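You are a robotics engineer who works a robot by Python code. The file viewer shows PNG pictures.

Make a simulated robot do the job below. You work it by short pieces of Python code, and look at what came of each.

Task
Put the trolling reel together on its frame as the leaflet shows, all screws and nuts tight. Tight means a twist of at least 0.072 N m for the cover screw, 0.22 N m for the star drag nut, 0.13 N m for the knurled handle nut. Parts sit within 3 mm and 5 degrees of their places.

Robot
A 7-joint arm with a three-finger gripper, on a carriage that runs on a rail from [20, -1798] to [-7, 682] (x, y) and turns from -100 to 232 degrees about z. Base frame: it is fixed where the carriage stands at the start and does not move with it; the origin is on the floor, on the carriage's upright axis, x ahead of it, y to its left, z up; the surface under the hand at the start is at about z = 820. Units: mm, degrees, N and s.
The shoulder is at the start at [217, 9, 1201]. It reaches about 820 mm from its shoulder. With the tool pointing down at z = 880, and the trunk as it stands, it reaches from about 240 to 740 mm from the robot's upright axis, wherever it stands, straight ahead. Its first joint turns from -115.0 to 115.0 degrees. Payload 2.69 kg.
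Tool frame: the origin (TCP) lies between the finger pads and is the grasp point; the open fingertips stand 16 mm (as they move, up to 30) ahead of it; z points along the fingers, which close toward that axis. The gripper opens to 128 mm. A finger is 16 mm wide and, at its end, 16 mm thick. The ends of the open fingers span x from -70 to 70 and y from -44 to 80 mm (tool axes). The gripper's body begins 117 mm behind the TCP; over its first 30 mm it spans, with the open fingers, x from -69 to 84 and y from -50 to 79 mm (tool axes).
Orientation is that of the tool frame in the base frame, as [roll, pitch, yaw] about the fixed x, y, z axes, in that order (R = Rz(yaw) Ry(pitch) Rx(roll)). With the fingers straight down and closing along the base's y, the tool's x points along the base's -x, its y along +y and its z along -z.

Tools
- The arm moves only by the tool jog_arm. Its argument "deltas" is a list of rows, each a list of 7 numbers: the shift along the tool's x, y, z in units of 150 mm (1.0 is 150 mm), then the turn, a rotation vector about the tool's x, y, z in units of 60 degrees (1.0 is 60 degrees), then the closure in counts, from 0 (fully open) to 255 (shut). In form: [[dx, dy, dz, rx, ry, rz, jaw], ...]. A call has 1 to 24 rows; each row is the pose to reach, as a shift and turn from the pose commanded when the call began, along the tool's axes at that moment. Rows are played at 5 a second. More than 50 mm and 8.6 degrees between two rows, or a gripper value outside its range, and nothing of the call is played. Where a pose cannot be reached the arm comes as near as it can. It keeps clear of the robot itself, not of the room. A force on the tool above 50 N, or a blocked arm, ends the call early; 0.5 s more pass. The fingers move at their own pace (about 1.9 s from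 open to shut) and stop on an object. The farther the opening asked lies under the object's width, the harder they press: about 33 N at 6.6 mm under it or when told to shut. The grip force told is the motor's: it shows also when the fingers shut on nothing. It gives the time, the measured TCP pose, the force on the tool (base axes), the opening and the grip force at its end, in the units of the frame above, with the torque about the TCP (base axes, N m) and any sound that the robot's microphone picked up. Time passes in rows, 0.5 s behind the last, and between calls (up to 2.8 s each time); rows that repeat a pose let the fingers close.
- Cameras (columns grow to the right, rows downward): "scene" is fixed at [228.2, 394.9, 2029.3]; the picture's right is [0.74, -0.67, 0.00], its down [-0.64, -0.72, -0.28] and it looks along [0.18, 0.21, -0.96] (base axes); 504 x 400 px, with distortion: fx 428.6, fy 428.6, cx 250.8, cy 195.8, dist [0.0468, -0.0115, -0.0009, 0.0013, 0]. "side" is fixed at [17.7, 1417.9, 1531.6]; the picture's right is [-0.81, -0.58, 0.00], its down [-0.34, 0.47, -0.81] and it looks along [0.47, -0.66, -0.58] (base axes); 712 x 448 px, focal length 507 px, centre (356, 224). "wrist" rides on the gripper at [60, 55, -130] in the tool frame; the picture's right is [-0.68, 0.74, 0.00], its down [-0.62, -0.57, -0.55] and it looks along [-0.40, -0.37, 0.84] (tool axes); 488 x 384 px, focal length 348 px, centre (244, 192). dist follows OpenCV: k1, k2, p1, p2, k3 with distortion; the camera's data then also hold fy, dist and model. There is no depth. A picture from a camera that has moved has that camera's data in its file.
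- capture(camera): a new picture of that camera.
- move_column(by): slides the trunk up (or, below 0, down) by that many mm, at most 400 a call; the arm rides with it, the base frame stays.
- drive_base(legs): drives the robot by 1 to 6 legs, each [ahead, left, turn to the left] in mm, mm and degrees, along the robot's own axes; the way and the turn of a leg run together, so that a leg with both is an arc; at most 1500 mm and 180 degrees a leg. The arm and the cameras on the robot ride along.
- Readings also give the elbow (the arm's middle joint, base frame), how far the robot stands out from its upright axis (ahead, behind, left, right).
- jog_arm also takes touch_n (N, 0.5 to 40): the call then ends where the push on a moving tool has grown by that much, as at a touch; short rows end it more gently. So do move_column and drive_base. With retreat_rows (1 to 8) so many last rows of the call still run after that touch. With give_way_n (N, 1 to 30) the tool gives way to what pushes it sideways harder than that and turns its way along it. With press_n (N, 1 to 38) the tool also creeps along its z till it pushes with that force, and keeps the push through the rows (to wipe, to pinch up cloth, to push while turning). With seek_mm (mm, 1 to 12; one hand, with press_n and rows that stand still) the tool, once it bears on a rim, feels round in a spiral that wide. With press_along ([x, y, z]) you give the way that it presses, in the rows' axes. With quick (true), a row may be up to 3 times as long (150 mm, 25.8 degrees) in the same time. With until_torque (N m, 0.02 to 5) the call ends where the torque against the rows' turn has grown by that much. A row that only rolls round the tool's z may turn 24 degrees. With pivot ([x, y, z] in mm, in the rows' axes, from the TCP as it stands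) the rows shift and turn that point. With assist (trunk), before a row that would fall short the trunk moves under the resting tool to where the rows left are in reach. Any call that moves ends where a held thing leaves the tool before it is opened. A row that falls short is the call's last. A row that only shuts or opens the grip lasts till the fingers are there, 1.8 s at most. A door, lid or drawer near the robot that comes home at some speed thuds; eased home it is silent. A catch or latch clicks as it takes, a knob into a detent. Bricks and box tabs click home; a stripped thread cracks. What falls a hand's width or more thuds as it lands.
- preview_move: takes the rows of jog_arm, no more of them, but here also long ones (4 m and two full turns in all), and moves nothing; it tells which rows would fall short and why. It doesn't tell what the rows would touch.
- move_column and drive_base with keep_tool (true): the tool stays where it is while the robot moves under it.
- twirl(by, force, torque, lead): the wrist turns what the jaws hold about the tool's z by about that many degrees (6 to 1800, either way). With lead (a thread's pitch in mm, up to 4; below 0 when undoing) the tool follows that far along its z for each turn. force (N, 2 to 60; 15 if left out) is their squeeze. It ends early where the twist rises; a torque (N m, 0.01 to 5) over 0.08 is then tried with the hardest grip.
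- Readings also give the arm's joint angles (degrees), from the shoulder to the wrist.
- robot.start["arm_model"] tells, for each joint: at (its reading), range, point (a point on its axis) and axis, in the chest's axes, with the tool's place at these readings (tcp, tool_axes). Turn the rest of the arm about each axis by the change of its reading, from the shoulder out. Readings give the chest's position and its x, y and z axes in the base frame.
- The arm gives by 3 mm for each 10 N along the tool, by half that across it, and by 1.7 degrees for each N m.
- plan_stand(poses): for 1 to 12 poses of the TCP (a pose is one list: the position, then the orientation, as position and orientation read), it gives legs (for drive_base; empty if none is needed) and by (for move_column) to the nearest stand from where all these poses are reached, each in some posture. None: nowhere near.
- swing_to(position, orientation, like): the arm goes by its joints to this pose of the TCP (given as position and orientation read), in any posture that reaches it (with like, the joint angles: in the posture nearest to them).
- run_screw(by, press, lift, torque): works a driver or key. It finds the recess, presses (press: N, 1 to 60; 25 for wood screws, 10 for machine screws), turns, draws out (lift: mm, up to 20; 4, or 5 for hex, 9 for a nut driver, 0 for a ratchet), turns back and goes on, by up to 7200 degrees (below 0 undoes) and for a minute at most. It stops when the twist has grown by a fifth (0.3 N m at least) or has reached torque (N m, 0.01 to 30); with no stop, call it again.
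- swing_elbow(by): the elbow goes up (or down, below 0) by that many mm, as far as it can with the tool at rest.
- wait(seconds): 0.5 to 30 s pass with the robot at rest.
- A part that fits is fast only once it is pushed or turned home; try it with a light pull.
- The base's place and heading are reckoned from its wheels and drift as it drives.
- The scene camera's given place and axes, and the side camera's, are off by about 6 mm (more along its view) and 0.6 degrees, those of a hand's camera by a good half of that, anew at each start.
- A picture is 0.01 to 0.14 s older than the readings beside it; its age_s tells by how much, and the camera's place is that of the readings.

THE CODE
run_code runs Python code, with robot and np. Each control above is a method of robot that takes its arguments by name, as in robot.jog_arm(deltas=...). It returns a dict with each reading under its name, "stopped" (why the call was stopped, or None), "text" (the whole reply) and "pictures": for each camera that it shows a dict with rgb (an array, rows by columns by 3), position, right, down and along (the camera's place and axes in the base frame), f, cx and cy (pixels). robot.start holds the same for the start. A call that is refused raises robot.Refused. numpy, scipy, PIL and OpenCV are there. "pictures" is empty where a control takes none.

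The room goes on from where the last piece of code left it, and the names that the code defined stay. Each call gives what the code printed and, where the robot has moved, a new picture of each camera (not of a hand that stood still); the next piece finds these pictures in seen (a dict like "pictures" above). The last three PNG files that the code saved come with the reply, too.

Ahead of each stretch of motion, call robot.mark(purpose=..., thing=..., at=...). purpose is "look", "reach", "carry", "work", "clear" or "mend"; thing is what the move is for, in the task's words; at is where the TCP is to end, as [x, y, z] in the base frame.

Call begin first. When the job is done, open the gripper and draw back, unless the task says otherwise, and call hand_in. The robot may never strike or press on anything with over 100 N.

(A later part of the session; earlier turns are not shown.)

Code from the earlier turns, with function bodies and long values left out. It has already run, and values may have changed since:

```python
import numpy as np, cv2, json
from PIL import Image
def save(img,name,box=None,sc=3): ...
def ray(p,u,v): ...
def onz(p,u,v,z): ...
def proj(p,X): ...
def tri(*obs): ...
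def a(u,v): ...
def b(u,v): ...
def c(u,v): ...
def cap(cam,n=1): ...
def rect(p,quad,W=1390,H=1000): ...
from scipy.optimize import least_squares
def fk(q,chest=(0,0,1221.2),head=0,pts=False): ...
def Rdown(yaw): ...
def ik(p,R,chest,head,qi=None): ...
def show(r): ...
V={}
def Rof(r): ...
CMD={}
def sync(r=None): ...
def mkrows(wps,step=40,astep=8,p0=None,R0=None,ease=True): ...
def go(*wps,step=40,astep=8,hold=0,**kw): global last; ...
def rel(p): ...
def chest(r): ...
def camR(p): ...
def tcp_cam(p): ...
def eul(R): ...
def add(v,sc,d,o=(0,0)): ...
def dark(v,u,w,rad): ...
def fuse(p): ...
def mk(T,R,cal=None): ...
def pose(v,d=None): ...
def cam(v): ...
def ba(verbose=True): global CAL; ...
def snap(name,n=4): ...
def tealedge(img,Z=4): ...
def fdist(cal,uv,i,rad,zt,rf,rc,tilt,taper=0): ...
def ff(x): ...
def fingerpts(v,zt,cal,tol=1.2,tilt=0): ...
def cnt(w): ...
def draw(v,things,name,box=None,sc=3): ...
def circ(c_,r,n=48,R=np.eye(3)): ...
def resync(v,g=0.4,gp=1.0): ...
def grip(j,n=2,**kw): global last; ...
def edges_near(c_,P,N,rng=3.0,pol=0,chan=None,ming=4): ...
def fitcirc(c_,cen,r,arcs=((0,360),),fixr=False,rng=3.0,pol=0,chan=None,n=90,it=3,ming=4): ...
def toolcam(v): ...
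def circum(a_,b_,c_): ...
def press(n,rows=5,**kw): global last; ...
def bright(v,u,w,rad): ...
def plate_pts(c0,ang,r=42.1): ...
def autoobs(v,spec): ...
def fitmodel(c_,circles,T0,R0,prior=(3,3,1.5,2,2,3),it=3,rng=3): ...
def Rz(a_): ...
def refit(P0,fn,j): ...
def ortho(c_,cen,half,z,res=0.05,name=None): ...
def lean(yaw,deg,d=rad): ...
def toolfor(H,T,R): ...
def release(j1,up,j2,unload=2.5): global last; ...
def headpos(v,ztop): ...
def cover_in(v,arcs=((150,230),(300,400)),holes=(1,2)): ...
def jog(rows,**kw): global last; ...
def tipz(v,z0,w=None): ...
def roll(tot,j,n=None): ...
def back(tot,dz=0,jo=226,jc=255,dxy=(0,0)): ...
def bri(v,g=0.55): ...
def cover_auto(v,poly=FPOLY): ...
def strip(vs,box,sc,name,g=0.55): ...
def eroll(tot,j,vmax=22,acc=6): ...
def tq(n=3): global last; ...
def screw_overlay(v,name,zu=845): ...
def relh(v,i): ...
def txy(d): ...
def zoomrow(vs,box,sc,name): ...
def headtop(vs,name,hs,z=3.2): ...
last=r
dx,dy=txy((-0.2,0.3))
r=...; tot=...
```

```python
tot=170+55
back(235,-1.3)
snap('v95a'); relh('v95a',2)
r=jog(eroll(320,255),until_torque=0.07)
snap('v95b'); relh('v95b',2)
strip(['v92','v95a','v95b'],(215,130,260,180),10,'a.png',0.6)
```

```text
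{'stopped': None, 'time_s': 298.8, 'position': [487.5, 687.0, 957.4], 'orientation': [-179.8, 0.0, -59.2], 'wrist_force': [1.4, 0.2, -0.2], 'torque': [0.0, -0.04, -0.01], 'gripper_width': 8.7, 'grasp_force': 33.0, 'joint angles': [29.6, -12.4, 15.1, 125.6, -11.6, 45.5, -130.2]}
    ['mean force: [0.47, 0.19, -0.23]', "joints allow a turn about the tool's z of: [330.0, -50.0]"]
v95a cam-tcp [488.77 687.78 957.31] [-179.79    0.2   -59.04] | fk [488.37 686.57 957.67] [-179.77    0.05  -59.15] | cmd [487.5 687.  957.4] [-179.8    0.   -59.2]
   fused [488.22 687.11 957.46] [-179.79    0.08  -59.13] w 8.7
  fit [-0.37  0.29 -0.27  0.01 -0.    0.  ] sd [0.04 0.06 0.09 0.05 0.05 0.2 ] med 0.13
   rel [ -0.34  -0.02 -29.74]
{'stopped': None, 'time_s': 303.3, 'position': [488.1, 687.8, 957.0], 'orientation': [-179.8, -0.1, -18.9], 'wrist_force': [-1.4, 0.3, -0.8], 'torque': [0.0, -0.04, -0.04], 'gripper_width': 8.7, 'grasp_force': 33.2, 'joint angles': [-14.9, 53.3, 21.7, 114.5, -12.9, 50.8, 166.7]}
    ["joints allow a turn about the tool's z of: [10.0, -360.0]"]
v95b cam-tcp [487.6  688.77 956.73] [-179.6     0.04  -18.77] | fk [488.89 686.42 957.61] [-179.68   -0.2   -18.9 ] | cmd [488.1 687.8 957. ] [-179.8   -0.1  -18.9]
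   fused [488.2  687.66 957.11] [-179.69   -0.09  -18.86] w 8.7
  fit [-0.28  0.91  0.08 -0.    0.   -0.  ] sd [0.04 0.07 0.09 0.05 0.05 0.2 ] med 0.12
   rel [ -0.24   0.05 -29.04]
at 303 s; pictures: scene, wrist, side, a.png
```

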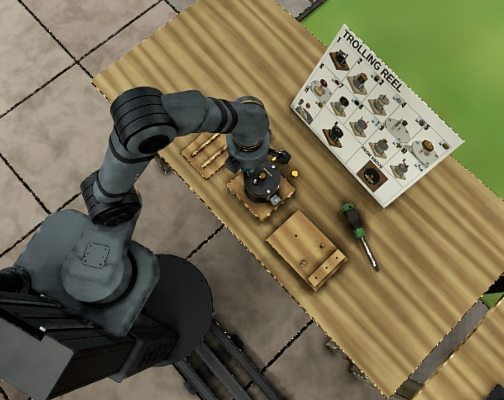

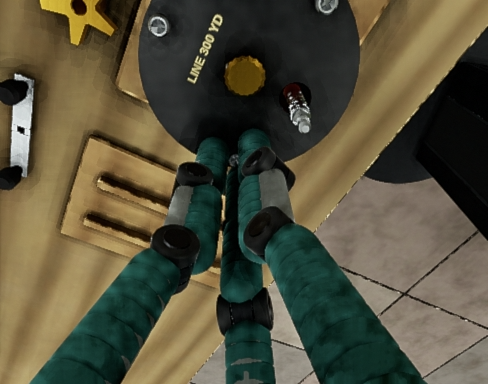

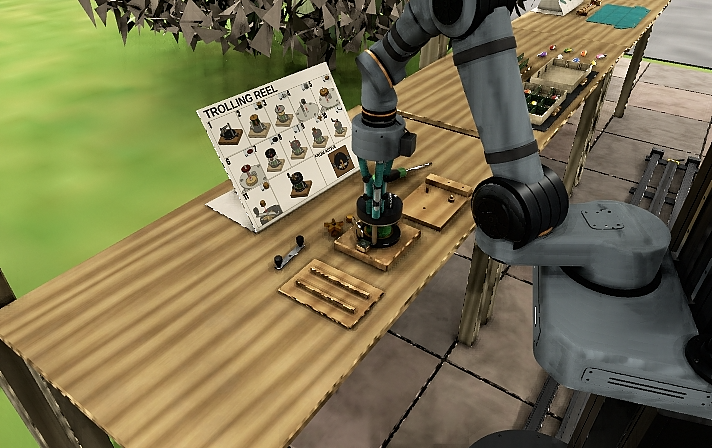

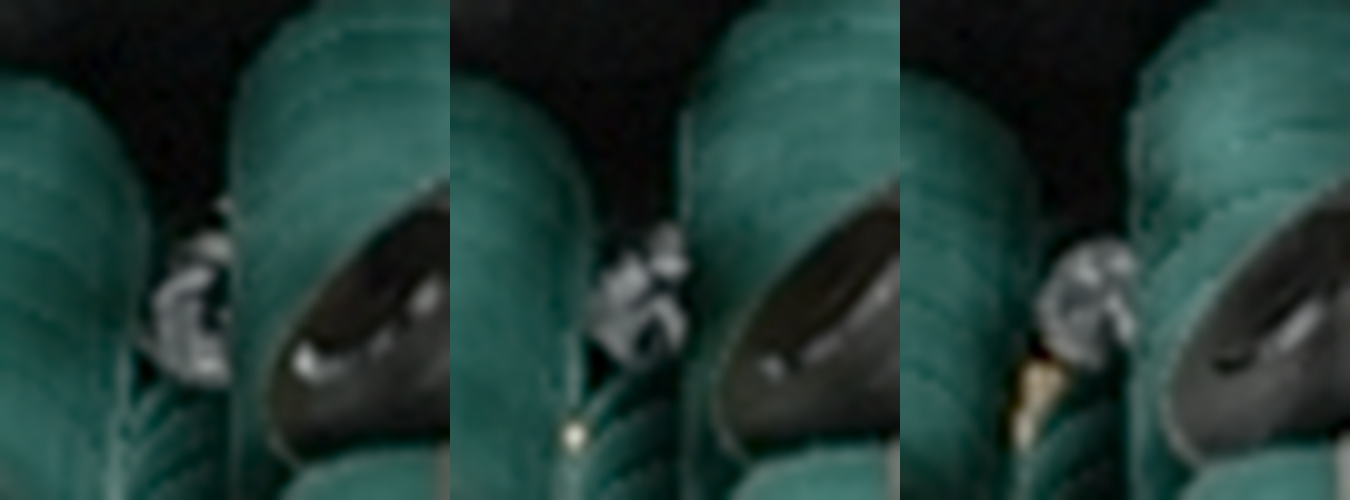

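```python
tot=545
for k in range(2):
    back(320,-0.15 if k==0 else 0)
    snap(f'v96_{k}a'); relh(f'v96_{k}a',2)
    y0=last['orientation'][2]
    r=jog(eroll(320,255),until_torque=0.07)
    snap(f'v96_{k}b'); relh(f'v96_{k}b',2)
    tot+=(y0-last['orientation'][2])%360
    if r['stopped']: break
print(tot)
```

```text
{'stopped': None, 'time_s': 308.1, 'position': [488.0, 686.7, 959.3], 'orientation': [180.0, 0.1, -58.8], 'wrist_force': [0.1, 1.5, -0.3], 'torque': [0.01, -0.02, 0.0], 'gripper_width': 8.7, 'grasp_force': 32.8, 'joint angles': [29.5, -12.2, 15.1, 125.3, -11.8, 46.1, -130.8]}
    ['mean force: [0.13, 0.85, -0.04]', "joints allow a turn about the tool's z of: [330.0, -50.0]"]
v96_0a cam-tcp [488.01 687.85 958.88] [-179.96    0.13  -58.68] | fk [488.16 686.59 958.58] [-179.96    0.13  -58.79] | cmd [488.  686.7 959.3] [180.    0.1 -58.8]
   fused [488.06 687.05 958.92] [-179.98    0.12  -58.76] w 8.7
  fit [-0.54  0.23  0.6  -0.   -0.    0.  ] sd [0.04 0.07 0.1  0.05 0.05 0.2 ] med 0.12
   rel [ -0.36  -0.01 -30.33]
{'stopped': None, 'time_s': 312.0, 'position': [487.9, 686.7, 957.1], 'orientation': [-179.7, 0.0, -19.2], 'wrist_force': [-0.6, -1.7, 0.0], 'torque': [0.0, -0.01, 0.0], 'gripper_width': 8.7, 'grasp_force': 33.0, 'joint angles': [-14.9, 53.4, 21.8, 114.3, -13.0, 51.2, 166.7]}
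    ["joints allow a turn about the tool's z of: [10.0, -360.0]"]
v96_0b cam-tcp [487.64 686.75 958.49] [-179.75    0.05  -18.91] | fk [488.1  686.09 957.69] [-179.67    0.04  -19.13] | cmd [487.9 686.7 957.1] [-179.7    0.   -19.2]
   fused [487.88 686.51 957.76] [-179.71    0.03  -19.08] w 8.7
  fit [-1.25 -0.44  0.09 -0.    0.   -0.  ] sd [0.04 0.07 0.09 0.05 0.05 0.2 ] med 0.12
   rel [ -0.89  -0.15 -29.68]
{'stopped': None, 'time_s': 317.2, 'position': [489.0, 687.1, 958.4], 'orientation': [-179.7, 0.2, -58.7], 'wrist_force': [0.5, 0.9, 3.2], 'torque': [-0.02, -0.01, -0.01], 'gripper_width': 7.6, 'grasp_force': 32.6, 'joint angles': [29.5, -12.1, 15.0, 125.5, -11.5, 45.8, -131.1]}
    ['mean force: [-0.11, 0.57, 0.12]', "joints allow a turn about the tool's z of: [330.0, -50.0]"]
v96_1a cam-tcp [487.54 688.16 959.16] [-179.63    0.28  -58.57] | fk [487.86 686.52 958.57] [-179.76    0.18  -58.67] | cmd [489.  687.1 958.4] [-179.7    0.2  -58.7]
   fused [488.13 687.26 958.71] [-179.7     0.22  -58.65] w 7.6
  fit [-0.36  0.48 -0.11  0.   -0.    0.  ] sd [0.04 0.07 0.1  0.05 0.05 0.2 ] med 0.12
   rel [ -0.26   0.02 -30.83]
{'stopped': None, 'time_s': 321.2, 'position': [487.1, 687.3, 958.8], 'orientation': [-179.7, 0.0, -19.1], 'wrist_force': [-0.3, -0.5, 0.4], 'torque': [0.03, -0.04, 0.01], 'gripper_width': 7.6, 'grasp_force': 32.6, 'joint angles': [-15.2, 53.6, 21.8, 114.2, -13.2, 51.1, 167.0]}
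    ["joints allow a turn about the tool's z of: [10.0, -360.0]"]
v96_1b cam-tcp [488.18 686.75 959.08] [-179.72    0.01  -19.01] | fk [488.35 686.2  958.02] [-179.83   -0.14  -19.14] | cmd [487.1 687.3 958.8] [-179.7    0.   -19.1]
   fused [487.87 686.75 958.63] [-179.75   -0.05  -19.08] w 7.6
  fit [-0.62  0.04  0.47 -0.    0.   -0.  ] sd [0.04 0.07 0.09 0.05 0.05 0.2 ] med 0.11
   rel [ -0.25   0.1  -30.17]
1185.8
at 321 s; pictures: scene, wrist, side
```

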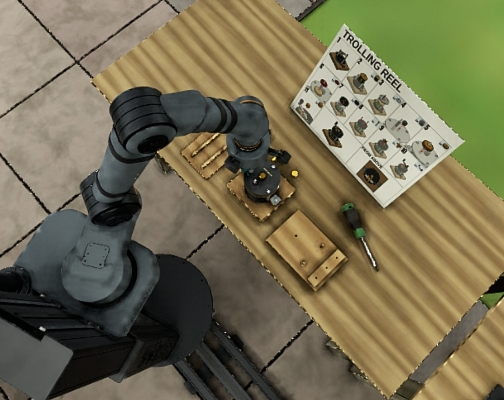

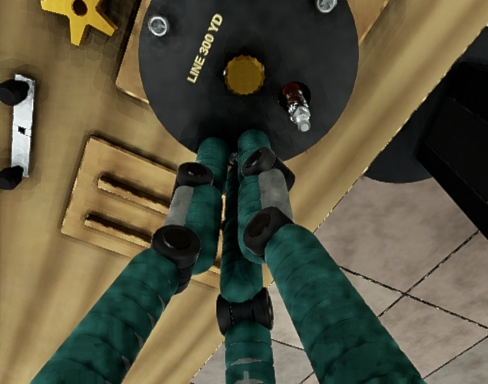

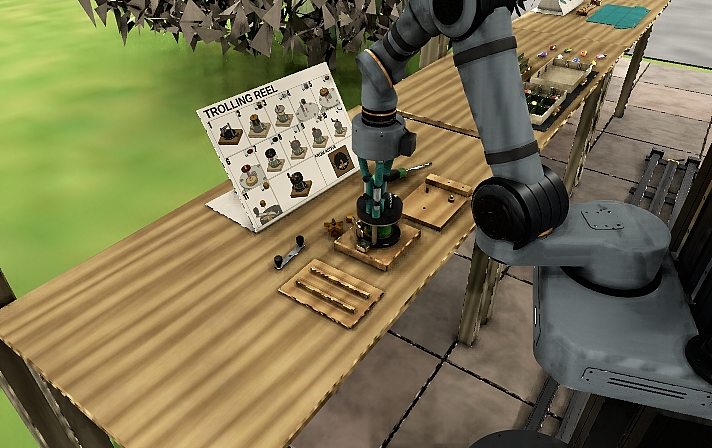

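```python
back(300,1.4,jo=228)
snap('v97a'); d=relh('v97a',2)
if 28.9<-d[2]<29.9 and last['gripper_width']>8.2:
    y0=last['orientation'][2]
    r=jog(eroll(300,255,vmax=15,acc=4),until_torque=0.07)
    snap('v97b'); relh('v97b',2)
    tot+=(y0-last['orientation'][2])%360
print(tot)
```

```text
{'stopped': None, 'time_s': 325.8, 'position': [488.4, 687.3, 958.0], 'orientation': [-179.8, 0.3, -79.1], 'wrist_force': [-0.7, -0.8, 1.5], 'torque': [0.01, 0.03, 0.01], 'gripper_width': 8.9, 'grasp_force': 33.2, 'joint angles': [26.1, -6.9, 15.0, 126.1, -11.3, 45.0, -112.2]}
    ['mean force: [-1.14, -0.89, 2.6]', "joints allow a turn about the tool's z of: [310.0, -70.0]"]
v97a cam-tcp [488.17 688.13 957.88] [-179.74    0.23  -78.97] | fk [488.16 686.61 956.64] [-179.76    0.21  -79.13] | cmd [488.4 687.3 958. ] [-179.8    0.3  -79.1]
   fused [488.24 687.35 957.51] [-179.77    0.25  -79.07] w 8.9
  fit [-0.45  0.67  0.59  0.   -0.    0.  ] sd [0.05 0.05 0.12 0.05 0.05 0.2 ] med 0.13
   rel [ -0.46   0.13 -28.93]
{'stopped': 'stopped in row 12: the torque grew by the amount asked; the commanded pose is now the measured one', 'time_s': 328.6, 'position': [488.5, 687.4, 957.7], 'orientation': [179.7, 0.0, 144.1], 'wrist_force': [0.3, -0.2, 0.0], 'torque': [0.04, 0.01, -0.01], 'gripper_width': 8.9, 'grasp_force': 32.9, 'joint angles': [6.1, 23.9, 16.3, 124.1, -11.6, 46.0, 13.5]}
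    ["joints allow a turn about the tool's z of: [170.0, -200.0]", 'stopped in row 12: the torque grew by the amount asked; the commanded pose is now the measured one']
v97b cam-tcp [488.58 686.93 956.63] [179.72   0.09 144.31] | fk [487.87 686.65 956.25] [179.76  -0.06 144.11] | cmd [488.5 687.4 957.7] [179.7   0.  144.1]
   fused [488.32 686.99 956.86] [179.73   0.01 144.17] w 8.9
  fit [-0.13  0.27 -0.41  0.    0.   -0.  ] sd [0.64 0.82 1.4  0.05 0.05 0.2 ] med 0.1
   rel [ -0.21   0.08 -29.28]
1322.6
at 329 s; pictures: scene, wrist, side
```

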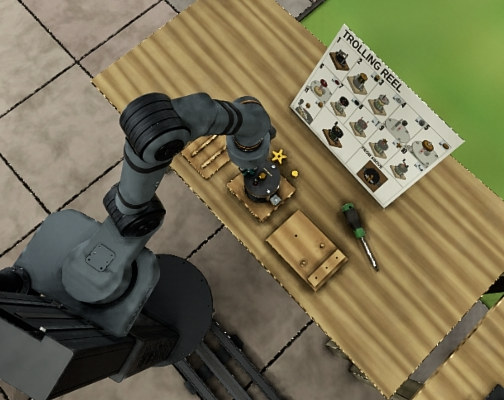

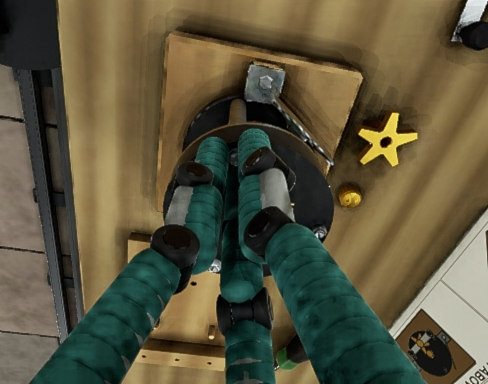

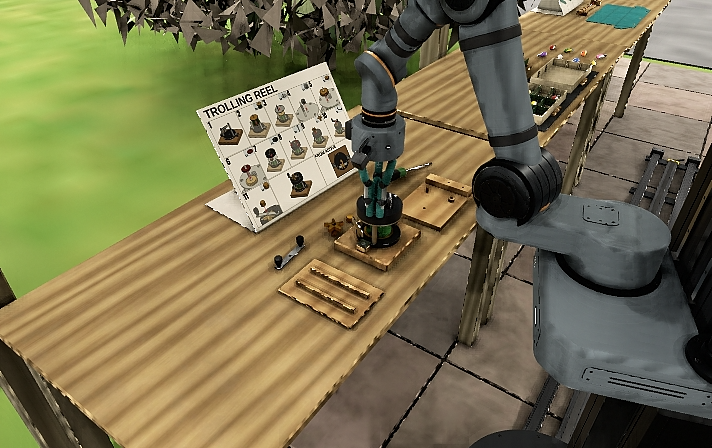

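```python
DONE={2,4}
for v in ['v63','v64','v65','v66','v67','v68','v69']:
    DONE={4}; print(v,V[v]['w']); relh(v,3)
DONE={2,3,4}
r=jog([[0,0,0,0,0,0,230],[0,0,-0.9/150,0,0,0,230],[0,0,-0.9/150,0,0,-100/60*0,230]][:2]+[[0,0,-0.9/150,0,0,rr[5],230] for rr in roll(-140,230)]+[[0,0,-0.9/150,0,0,-140/60,j] for j in (230,255,255)])
snap('v98a'); d=relh('v98a',2)
```

```text
v63 8.5
  fit [-0.92  0.36 -0.29  0.    0.   -0.  ] sd [0.11 0.22 0.37 0.05 0.05 0.2 ] med 0.21
   rel [ -0.39  -0.11 -29.46]
v64 8.5
  fit [-0.21  0.67  0.4   0.   -0.    0.08] sd [0.05 0.15 0.23 0.05 0.05 0.14] med 0.13
   rel [ -0.23   0.11 -28.62]
v65 8.5
  fit [-0.52  0.52 -0.85 -0.   -0.    0.  ] sd [0.11 0.15 0.42 0.05 0.05 0.2 ] med 0.22
   rel [ -0.2    0.23 -29.94]
v66 8.5
  fit [-1.54  0.06  0.24  0.    0.    0.  ] sd [0.08 1.33 1.7  0.05 0.05 0.2 ] med 0.14
   rel [ -1.05   0.35 -29.68]
v67 8.5
  fit [-0.69 -0.26  0.51  0.    0.    0.  ] sd [0.06 1.07 1.43 0.05 0.05 0.2 ] med 0.12
   rel [ -0.3   -0.31 -29.11]
v68 8.5
  fit [-1.19  0.14 -0.24  0.   -0.    0.04] sd [0.11 0.42 0.55 0.05 0.05 0.18] med 0.12
   rel [ -0.25  -0.05 -29.29]
v69 7.6
  fit [-0.76 -0.06  0.22  0.   -0.    0.01] sd [0.1  0.35 0.49 0.05 0.05 0.17] med 0.13
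   rel [ -0.12   0.02 -29.46]
{'stopped': None, 'time_s': 331.8, 'position': [488.4, 687.2, 958.4], 'orientation': [-179.6, 0.3, -75.8], 'wrist_force': [0.6, -0.1, -0.4], 'torque': [-0.01, 0.0, -0.02], 'gripper_width': 8.4, 'grasp_force': 33.3, 'joint angles': [27.6, -9.1, 14.9, 126.0, -11.1, 45.1, -115.1]}
    ['mean force: [0.15, -0.07, -0.06]', "joints allow a turn about the tool's z of: [310.0, -60.0]"]
v98a cam-tcp [486.94 688.19 957.02] [-179.62    0.43  -75.68] | fk [488.62 686.7  957.45] [-179.6     0.31  -75.73] | cmd [488.4 687.2 958.4] [-179.6    0.3  -75.8]
   fused [487.99 687.37 957.62] [-179.61    0.35  -75.74] w 8.4
  fit [-0.56  0.85  0.36 -0.   -0.    0.  ] sd [0.05 0.05 0.11 0.05 0.05 0.2 ] med 0.13
   rel [ -0.31   0.29 -29.27]
at 332 s; pictures: scene, wrist, side
```

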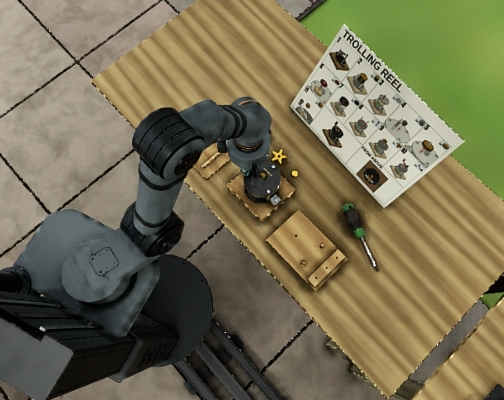

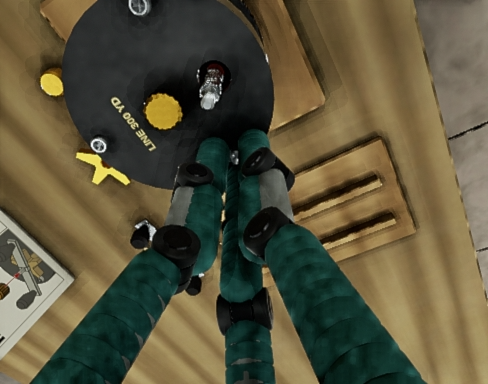

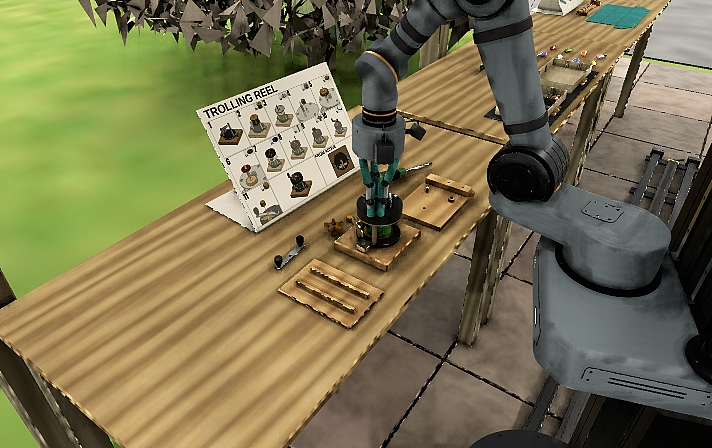

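```python
r=jog([[0,0,0,0,0,a_/60,255] for a_ in np.cumsum([1.5,3]+[4.5]*22)],until_torque=0.08)
snap('v98b'); d=relh('v98b',2); strip(['v98a','v98b'],(215,130,260,180),12,'a.png',0.6)
```

```text
{'stopped': None, 'time_s': 337.0, 'position': [488.5, 687.3, 958.2], 'orientation': [179.7, 0.3, -179.5], 'wrist_force': [0.5, 0.6, 0.5], 'torque': [-0.01, 0.07, 0.04], 'gripper_width': 8.4, 'grasp_force': 32.9, 'joint angles': [12.5, 14.4, 15.3, 125.5, -11.2, 45.4, -19.7]}
    ["joints allow a turn about the tool's z of: [210.0, -170.0]"]
v98b cam-tcp [487.93 687.89 957.78] [ 179.7     0.25 -179.52] | fk [488.26 686.48 957.09] [ 179.64    0.21 -179.61] | cmd [488.5 687.3 958.2] [ 179.7    0.3 -179.5]
   fused [488.23 687.22 957.69] [ 179.68    0.25 -179.54] w 8.4
  fit [-0.74  0.14 -0.28  0.   -0.    0.  ] sd [0.11 0.57 0.82 0.05 0.05 0.2 ] med 0.12
   rel [ -0.73  -0.27 -29.98]
at 337 s; pictures: scene, wrist, side, a.png
```

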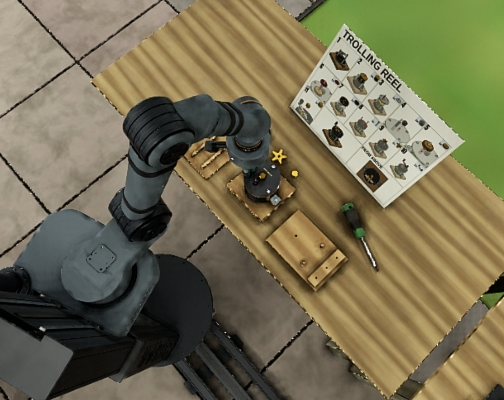

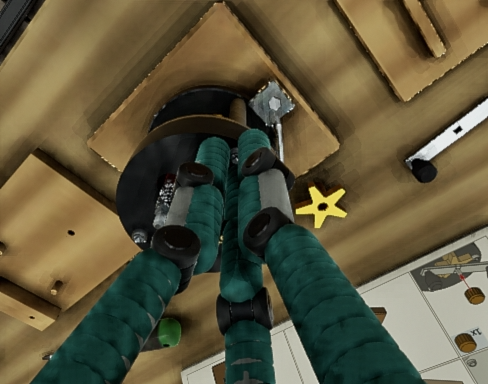

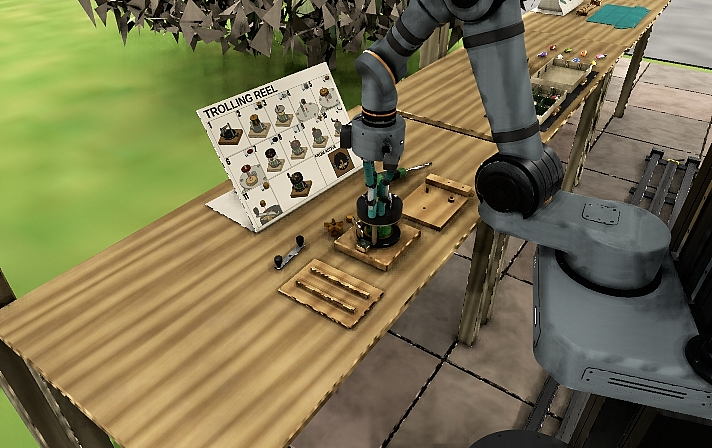

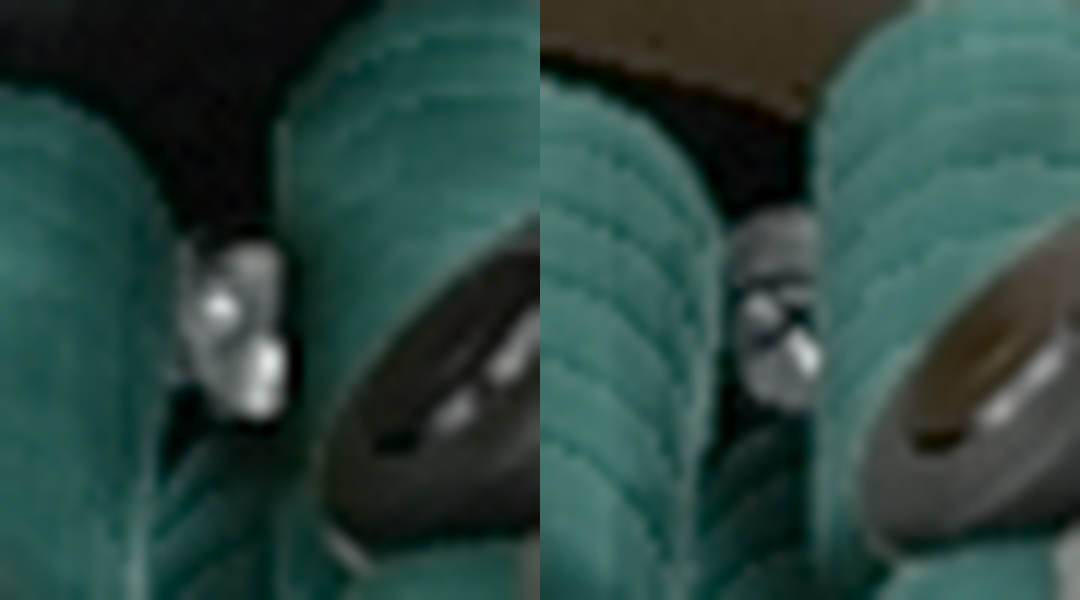

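```python
r=jog([[0,0,0,0,0,a_/60,255] for a_ in np.cumsum([1.5,3]+[4.0]*22)],until_torque=0.08)
snap('v98c'); d=relh('v98c',2); strip(['v98a','v98b','v98c'],(215,130,260,180),10,'a.png',0.6)
```

```text
{'stopped': 'stopped in row 16: the torque grew by the amount asked; the commanded pose is now the measured one', 'time_s': 342.1, 'position': [488.4, 687.3, 958.2], 'orientation': [179.7, -0.1, 125.0], 'wrist_force': [-1.1, -0.6, 0.1], 'torque': [0.01, -0.01, -0.07], 'gripper_width': 8.4, 'grasp_force': 33.0, 'joint angles': [4.2, 26.8, 16.5, 123.6, -11.5, 46.2, 31.4]}
    ["joints allow a turn about the tool's z of: [150.0, -220.0]", 'stopped in row 16: the torque grew by the amount asked; the commanded pose is now the measured one']
v98c cam-tcp [487.93 686.24 956.4 ] [179.62  -0.14 125.1 ] | fk [487.97 686.83 956.88] [179.62  -0.11 125.03] | cmd [488.4 687.3 958.2] [179.7  -0.1 125. ]
   fused [488.1  686.79 957.16] [179.65  -0.11 125.04] w 8.4
  fit [-0.27  0.08 -0.69 -0.    0.   -0.  ] sd [0.22 0.41 0.64 0.05 0.05 0.2 ] med 0.11
   rel [ -0.13   0.1  -29.86]
at 342 s; pictures: scene, wrist, side, a.png
```

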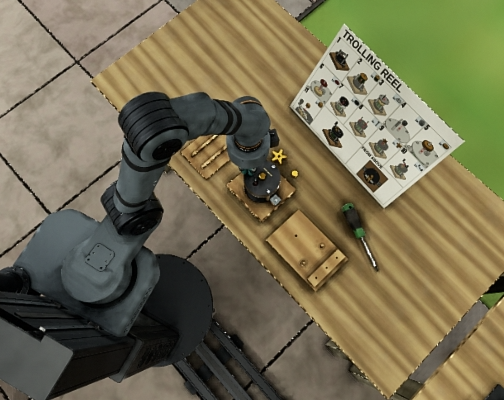

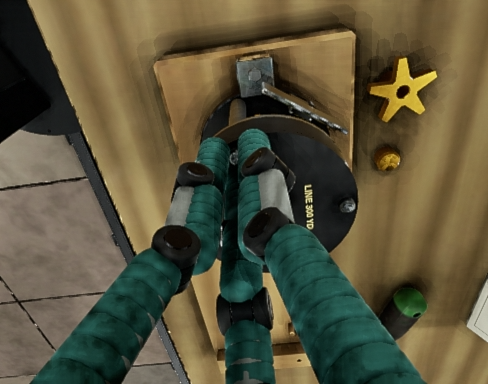

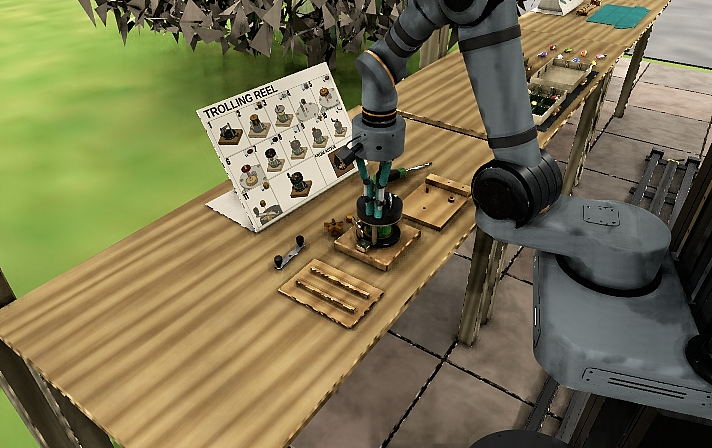

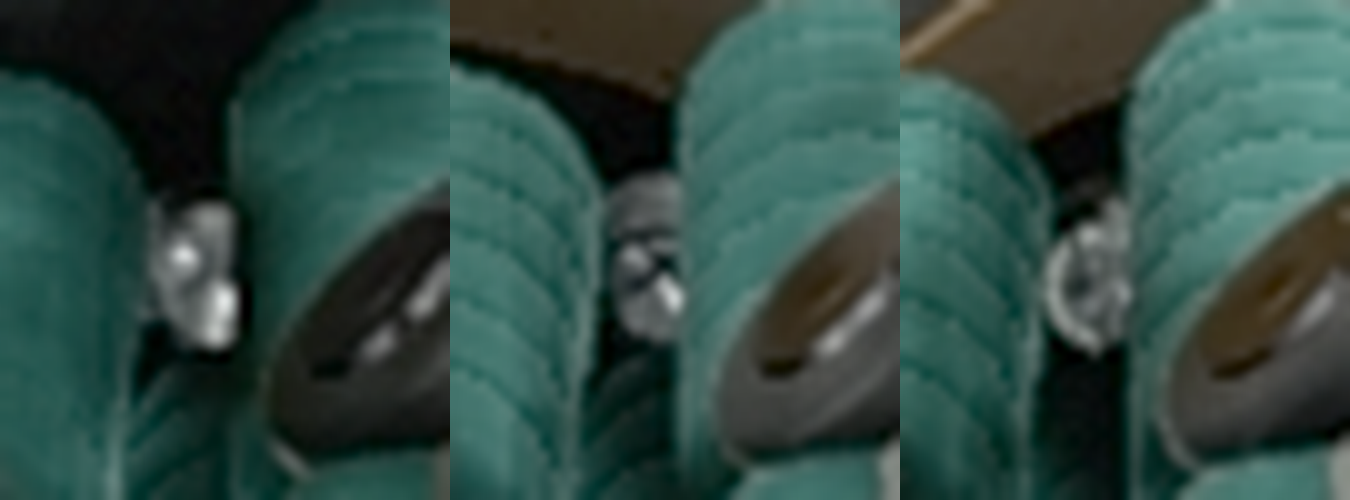

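```python
p=CMD['p'].copy(); y=eul(CMD['R'])[2]
r=go((p,CMD['R'],232),(p+[0,0,0.4],y,232),(p+[0,0,0.4],y,255),hold=1)
snap('v99a'); d=relh('v99a',2)
r=jog([[0,0,0,0,0,a_/60,255] for a_ in np.cumsum([1]+[2.0]*23)],until_torque=0.10)
snap('v99b'); d=relh('v99b',2); strip(['v98c','v99a','v99b'],(215,130,260,180),10,'a.png',0.6)
```

```text
{'stopped': None, 'time_s': 342.9, 'position': [488.4, 687.3, 958.2], 'orientation': [179.7, -0.1, 125.2], 'wrist_force': [-0.3, 0.0, -0.4], 'torque': [0.01, -0.01, 0.01], 'gripper_width': 8.4, 'grasp_force': 32.9, 'joint angles': [4.2, 26.8, 16.5, 123.6, -11.6, 46.3, 31.3]}
    ["joints allow a turn about the tool's z of: [150.0, -220.0]"]
v99a cam-tcp [488.05 686.22 956.41] [179.66  -0.16 125.18] | fk [487.82 686.59 956.78] [179.72  -0.14 125.16] | cmd [488.4 687.3 958.6] [180.   0. 125.]
   fused [488.09 686.7  957.13] [179.69  -0.13 125.18] w 8.4
  fit [-0.47  0.38 -0.21  0.    0.   -0.  ] sd [0.23 0.42 0.65 0.05 0.05 0.2 ] med 0.12
   rel [ -0.33   0.48 -29.34]
{'stopped': 'stopped in row 6: the torque grew by the amount asked; the commanded pose is now the measured one', 'time_s': 345.3, 'position': [488.5, 687.3, 958.2], 'orientation': [179.9, -0.1, 117.5], 'wrist_force': [-1.7, 0.3, 0.4], 'torque': [-0.04, -0.03, -0.03], 'gripper_width': 8.4, 'grasp_force': 32.7, 'joint angles': [3.1, 28.3, 16.9, 122.8, -11.9, 46.9, 38.6]}
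    ["joints allow a turn about the tool's z of: [140.0, -230.0]", 'stopped in row 6: the torque grew by the amount asked; the commanded pose is now the measured one']
v99b cam-tcp [489.25 685.72 957.95] [179.98  -0.13 117.6 ] | fk [488.57 686.62 957.3 ] [179.87  -0.18 117.39] | cmd [488.5 687.3 958.2] [179.9  -0.1 117.5]
   fused [488.77 686.55 957.82] [179.92  -0.13 117.49] w 8.4
  fit [ 0.2   0.08  0.46  0.   -0.    0.  ] sd [0.16 0.37 0.54 0.05 0.05 0.2 ] med 0.12
   rel [ -0.33   0.34 -29.36]
at 345 s; pictures: scene, wrist, side, a.png
```

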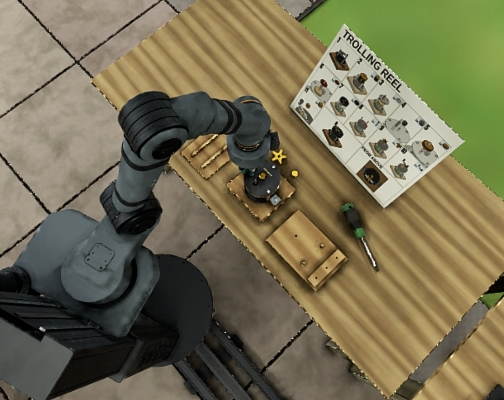

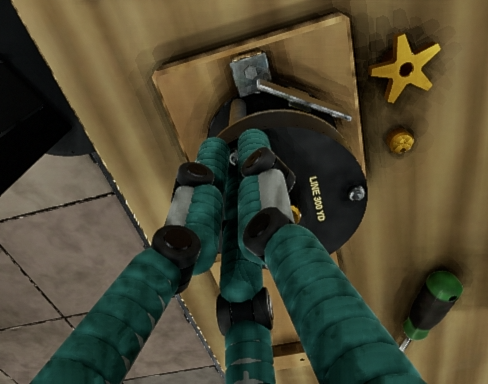

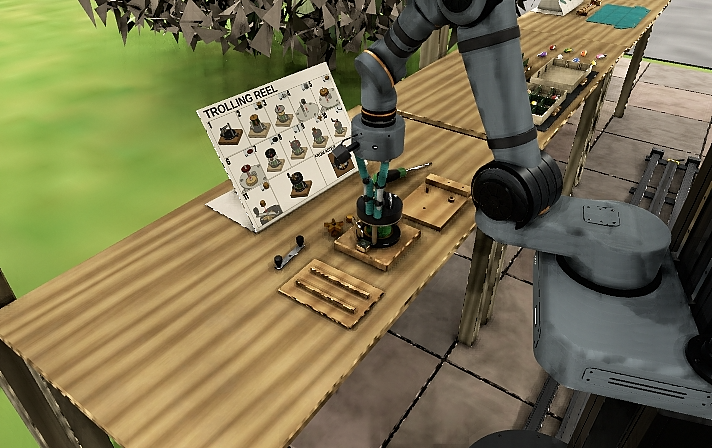

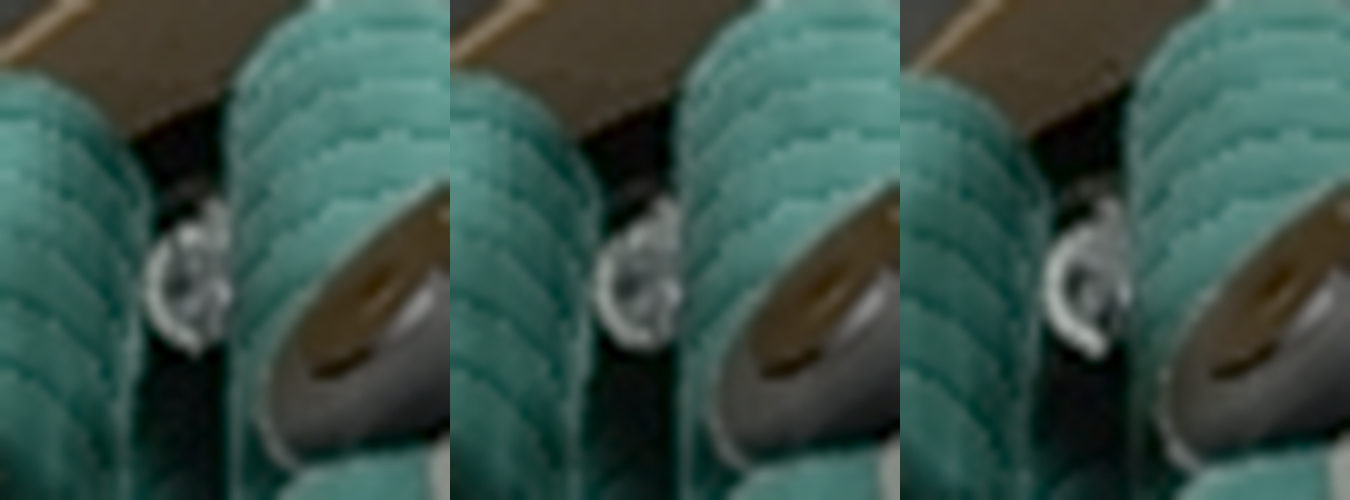

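```python
r=jog([[0,0,0,0,0,0,232],[0,0,-0.4/150,0,0,0,232],[0,0,-0.4/150,0,0,0,232],[0,0,-0.4/150,0,0,0,255],[0,0,-0.4/150,0,0,0,255]])
snap('v100a'); d=relh('v100a',2)
r=jog([[0,0,0,0,0,a_/60,255] for a_ in np.cumsum([1]+[2.0]*23)],until_torque=0.11)
snap('v100b'); d=relh('v100b',2); strip(['v99b','v100a','v100b'],(215,130,260,180),10,'a.png',0.6)
```

```text
{'stopped': None, 'time_s': 347.6, 'position': [486.7, 686.7, 958.1], 'orientation': [179.9, -0.1, 117.5], 'wrist_force': [0.5, 0.0, 3.4], 'torque': [-0.03, 0.03, 0.05], 'gripper_width': 8.4, 'grasp_force': 33.1, 'joint angles': [3.1, 28.3, 16.8, 122.8, -11.9, 47.0, 38.5]}
    ['mean force: [0.17, -0.4, 0.91]', "joints allow a turn about the tool's z of: [140.0, -230.0]"]
v100a cam-tcp [488.15 688.09 957.85] [179.8   -0.06 117.56] | fk [488.38 686.73 957.81] [179.85  -0.18 117.44] | cmd [486.7 686.7 958.1] [179.9  -0.1 117.5]
   fused [487.74 687.17 957.92] [179.85  -0.11 117.5 ] w 8.4
  fit [-0.87  0.69 -0.11 -0.    0.   -0.  ] sd [0.18 0.42 0.6  0.05 0.05 0.2 ] med 0.11
   rel [ -0.37   0.32 -30.04]
{'stopped': 'stopped in row 10: the torque grew by the amount asked; the commanded pose is now the measured one', 'time_s': 351.6, 'position': [486.7, 686.8, 958.0], 'orientation': [179.9, 0.0, 102.1], 'wrist_force': [0.1, 0.3, 0.2], 'torque': [-0.02, -0.07, 0.03], 'gripper_width': 8.4, 'grasp_force': 32.5, 'joint angles': [0.8, 31.5, 17.3, 122.0, -12.3, 47.4, 52.9]}
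    ["joints allow a turn about the tool's z of: [130.0, -240.0]", 'stopped in row 10: the torque grew by the amount asked; the commanded pose is now the measured one']
v100b cam-tcp [489.33 686.96 957.45] [-179.99   -0.15  102.2 ] | fk [488.36 686.69 957.62] [-179.99   -0.06  102.24] | cmd [486.7 686.8 958. ] [179.9   0.  102.1]
   fused [488.13 686.82 957.69] [179.97  -0.07 102.18] w 8.4
  fit [-0.43  0.2  -0.5   0.   -0.    0.  ] sd [0.07 0.22 0.32 0.05 0.05 0.2 ] med 0.12
   rel [ -0.32   0.18 -30.2 ]
at 352 s; pictures: scene, wrist, side, a.png
```

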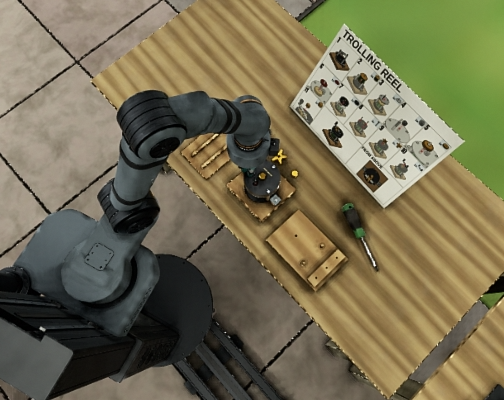

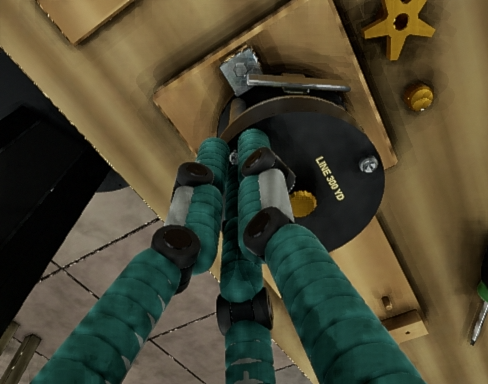

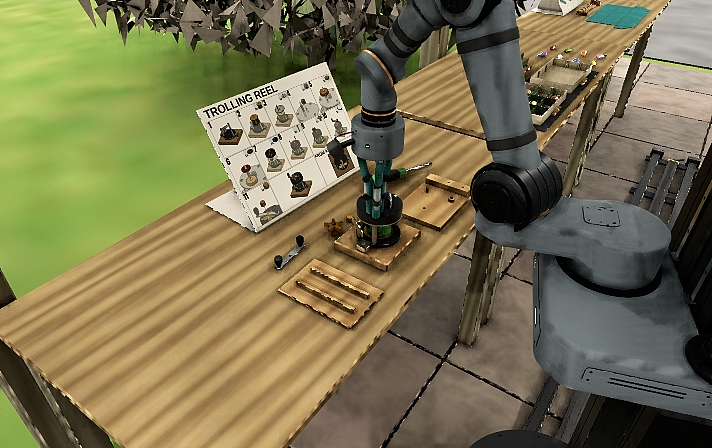

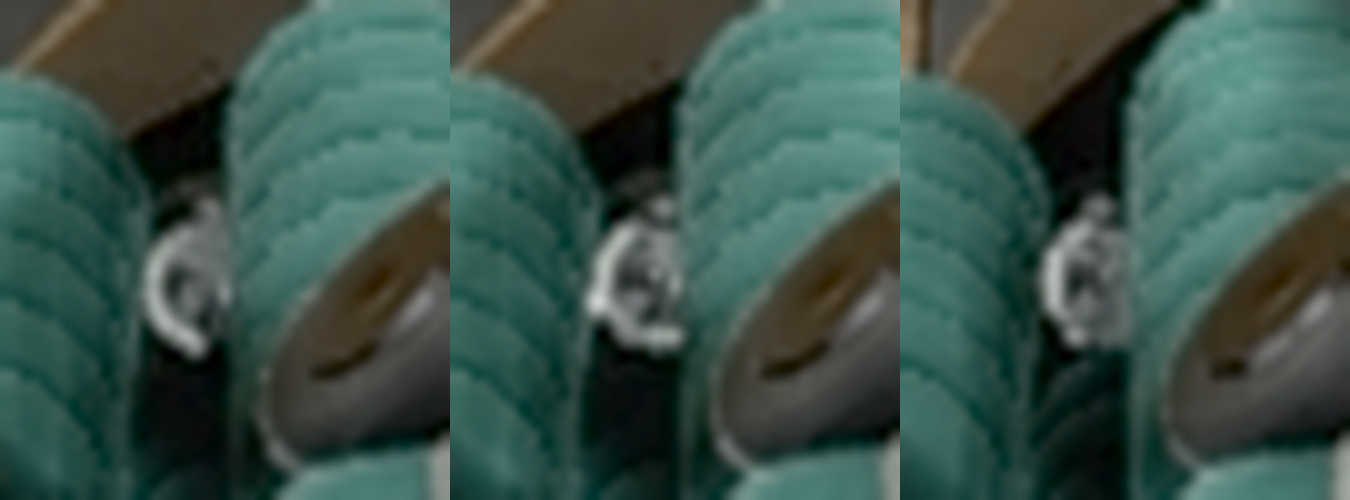

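```python
r=jog([[0,0,0,0,0,a_/60,255] for a_ in np.cumsum([1]+[2.0]*8)],until_torque=0.13)
snap('v101'); d=relh('v101',2)
```

```text
{'stopped': 'stopped in row 8: the torque grew by the amount asked; the commanded pose is now the measured one', 'time_s': 355.3, 'position': [486.7, 686.8, 958.1], 'orientation': [179.9, -0.1, 88.8], 'wrist_force': [-0.8, -0.2, 0.1], 'torque': [-0.01, -0.01, -0.05], 'gripper_width': 8.8, 'grasp_force': 32.8, 'joint angles': [-1.1, 34.2, 17.6, 121.4, -12.2, 47.6, 65.2]}
    ["joints allow a turn about the tool's z of: [110.0, -260.0]", 'stopped in row 8: the torque grew by the amount asked; the commanded pose is now the measured one']
v101 cam-tcp [488.3  685.87 958.88] [179.99  -0.01  89.02] | fk [488.52 687.48 957.93] [179.87  -0.13  88.97] | cmd [486.7 686.8 958.1] [179.9  -0.1  88.8]
   fused [487.84 686.71 958.3 ] [179.92  -0.08  88.93] w 8.8
  fit [-0.65  0.06 -0.01 -0.01 -0.    0.  ] sd [0.04 0.13 0.22 0.05 0.05 0.2 ] med 0.13
   rel [ -0.25   0.15 -30.33]
at 355 s; pictures: scene, wrist, side
```

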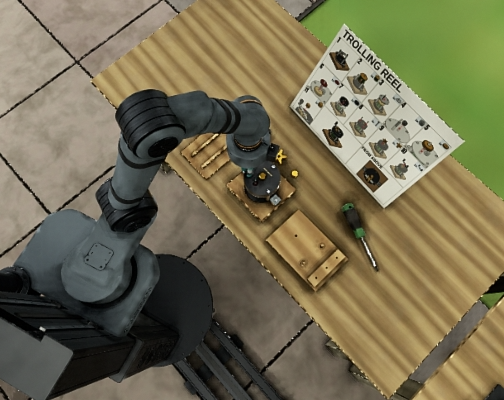

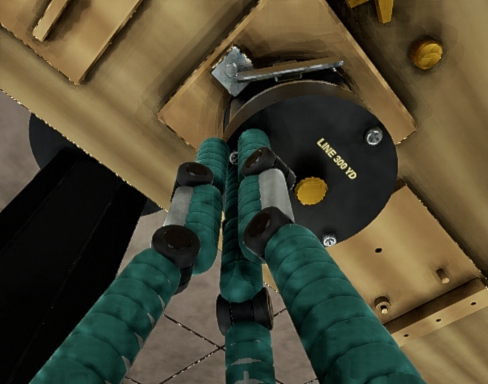

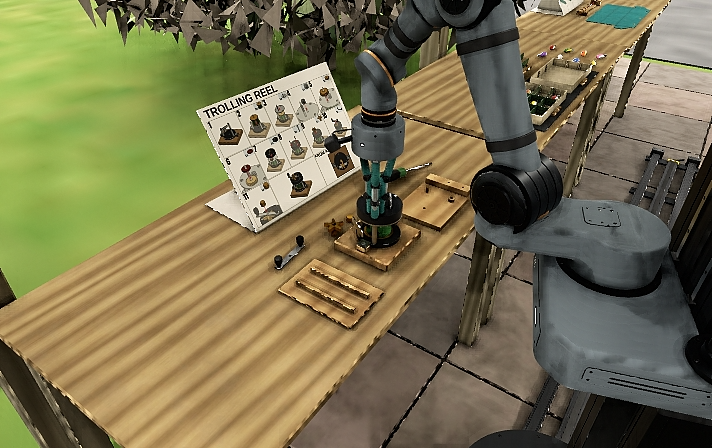

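```python
def top(v,c,z,half,sc,g=0.8):
    c_=cam(v) if isinstance(v,str) else v
    n=int(2*half*sc); gx=(np.arange(n)+.5)/sc-half; X,Y=np.meshgrid(gx,-gx)
    P=np.stack([X.ravel()+c[0],Y.ravel()+c[1],0*X.ravel()+z],1)
    uv=proj(c_,P).reshape(n,n,2).astype(np.float32)-0.5
    a=cv2.remap(c_['rgb'].astype(np.float32),uv[...,0],uv[...,1],cv2.INTER_CUBIC)
    return (np.clip(a/255,0,1)**g*255).astype(np.uint8)
vs=['v82','s2chk0','v93','v97b','v98b','v98c']
ims=[top(v,(603.4,681.2),848.8,32,7) for v in vs]
for a in ims: cv2.circle(a,(224,224),2,(255,0,255),-1); cv2.circle(a,(224,224),23*7,(255,0,255),1)
Image.fromarray(np.vstack([np.hstack(ims[:3]),np.hstack(ims[3:])])).save('a.png')
```

```text
at 355 s; pictures: a.png
```

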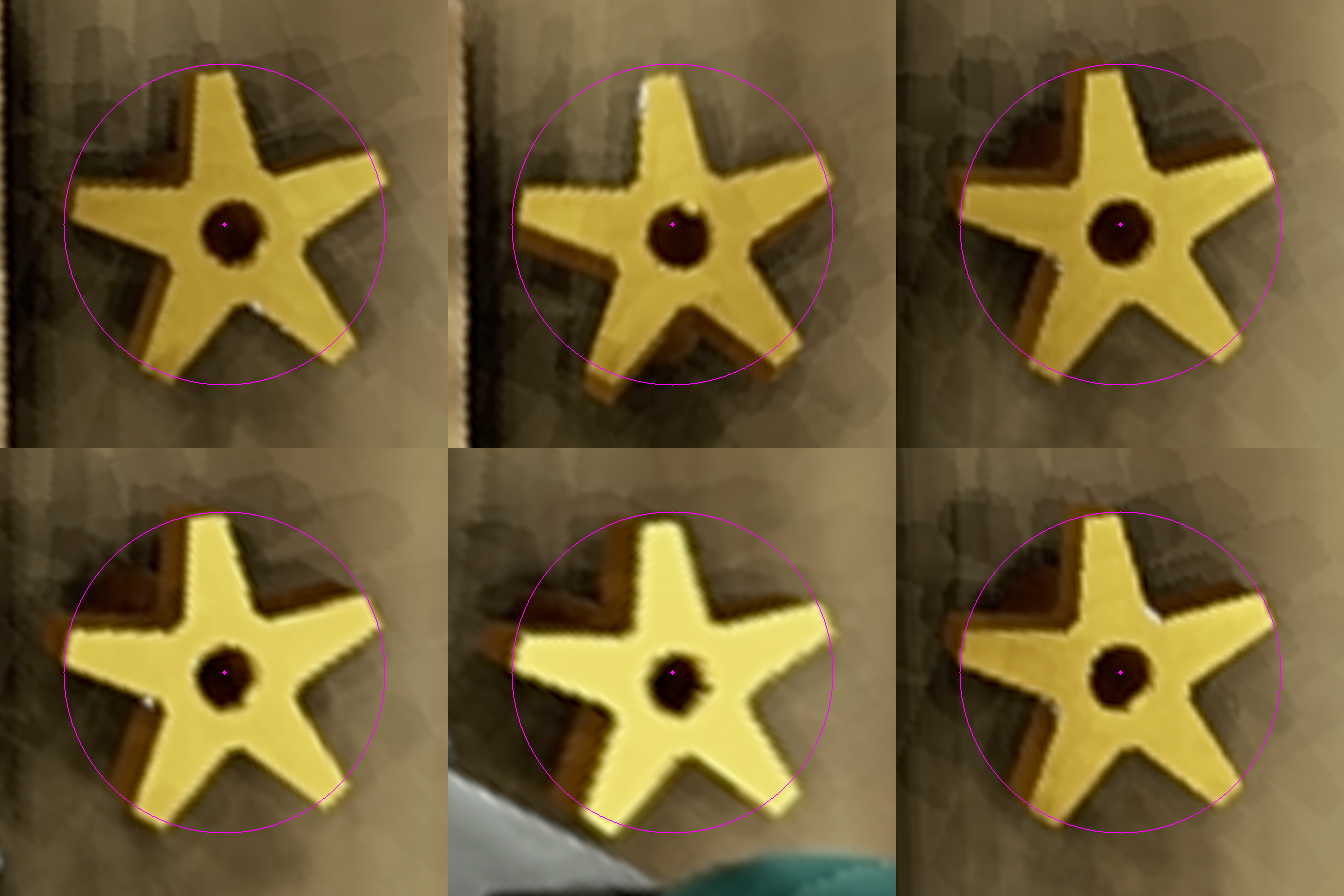

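```python
def starpoly(rt=23.1,ht=2.5,rv=10.3):
    P=[]
    for k in range(5):
        a=np.radians(72*k); Rm=np.array([[np.cos(a),-np.sin(a)],[np.sin(a),np.cos(a)]])
        P+= [Rm@[rt,-ht],Rm@[rt,ht],Rm@[rv*np.cos(np.radians(36)),rv*np.sin(np.radians(36))]]
    return np.array(P)
def starpts(sh):
    P=starpoly(*sh); L=[];N=[];Tn=[]
    for i in range(15):
        a,b=P[i],P[(i+1)%15]; t=(b-a)/np.linalg.norm(b-a); n=np.array([t[1],-t[0]])
        for f in ([.35,.65] if i%3==0 else np.linspace(.15,.85,7)):
            L.append([*(a+f*(b-a)),0]);N.append([*n,0]);Tn.append([*t,0])
    return np.array(L),np.array(N),np.array(Tn)
def fitstar(vs,x0,prior=None,rng=3):
    x=np.array(x0,float)
    for k in range(4):
        data=[]
        for v in vs:
            c_=cam(v); L,N,Tn=starpts(x[4:]); R=Rz(x[3])
            E,keep,ns=edges_near(c_,x[:3]+L@R.T,(N@R.T,Tn@R.T),rng if k==0 else 1.5,0); data.append((c_,keep,E,ns))
        def f(x):
            L,_,_=starpts(x[4:]); R=Rz(x[3])
            return np.concatenate([((proj(c_,x[:3]+L[keep]@R.T)-E)*ns).sum(1)/0.4 for c_,keep,E,ns in data]+([] if prior is None else [(x-x0)/prior]))
        q=least_squares(f,x,loss='cauchy'); x=q.x
    print(x.round(2),np.sqrt(np.diag(np.linalg.inv(q.jac.T@q.jac))).round(2),np.median(np.abs(q.fun))*.4); return x
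xs=fitstar(['v82','v81','s2chk0','v93','v97b','v98b','v98c','v99b','v100b','v79','v80_0'],[603.9,680.3,848.8,24,23.1,2.5,10.3])
for v in ['v82','v81','s2chk0','v93','v97b','v98b','v98c','v79']:
    fitstar([v],xs,prior=np.array([5,5,.01,5,.3,.3,.3]))
```

```text
[604.21 679.97 848.6   24.72  23.16   2.37   8.93] [0.04 0.03 0.08 0.08 0.06 0.05 0.07] 0.3797222689683859
[604.87 679.62 848.6   25.01  23.1    2.39   8.9 ] [0.05 0.05 0.01 0.14 0.09 0.08 0.11] 0.08347078671413082
[604.26 680.32 848.6   25.08  23.08   2.36   8.84] [0.05 0.05 0.01 0.15 0.09 0.09 0.12] 0.11856348147741763
[604.57 679.53 848.6   24.67  23.1    2.39   8.88] [0.05 0.05 0.01 0.15 0.09 0.09 0.11] 0.012290872254436036
[603.76 679.79 848.6   24.66  23.08   2.33   8.92] [0.05 0.05 0.01 0.14 0.09 0.08 0.11] 0.04901317601435788
[603.91 680.13 848.6   24.91  23.17   2.43   8.91] [0.06 0.06 0.01 0.16 0.12 0.09 0.13] 0.03054920447516123
[604.5  679.29 848.6   24.53  23.29   2.48   9.14] [0.07 0.06 0.01 0.19 0.12 0.12 0.16] 0.11522667284308459
[603.65 680.28 848.6   24.97  23.11   2.39   8.87] [0.05 0.05 0.01 0.14 0.09 0.09 0.12] 0.04441176240698951
[604.18 680.38 848.6   24.96  23.11   2.38   8.84] [0.05 0.05 0.01 0.16 0.1  0.09 0.12] 0.03306729384344181
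at 355 s; pictures: none, as the robot has not moved
```

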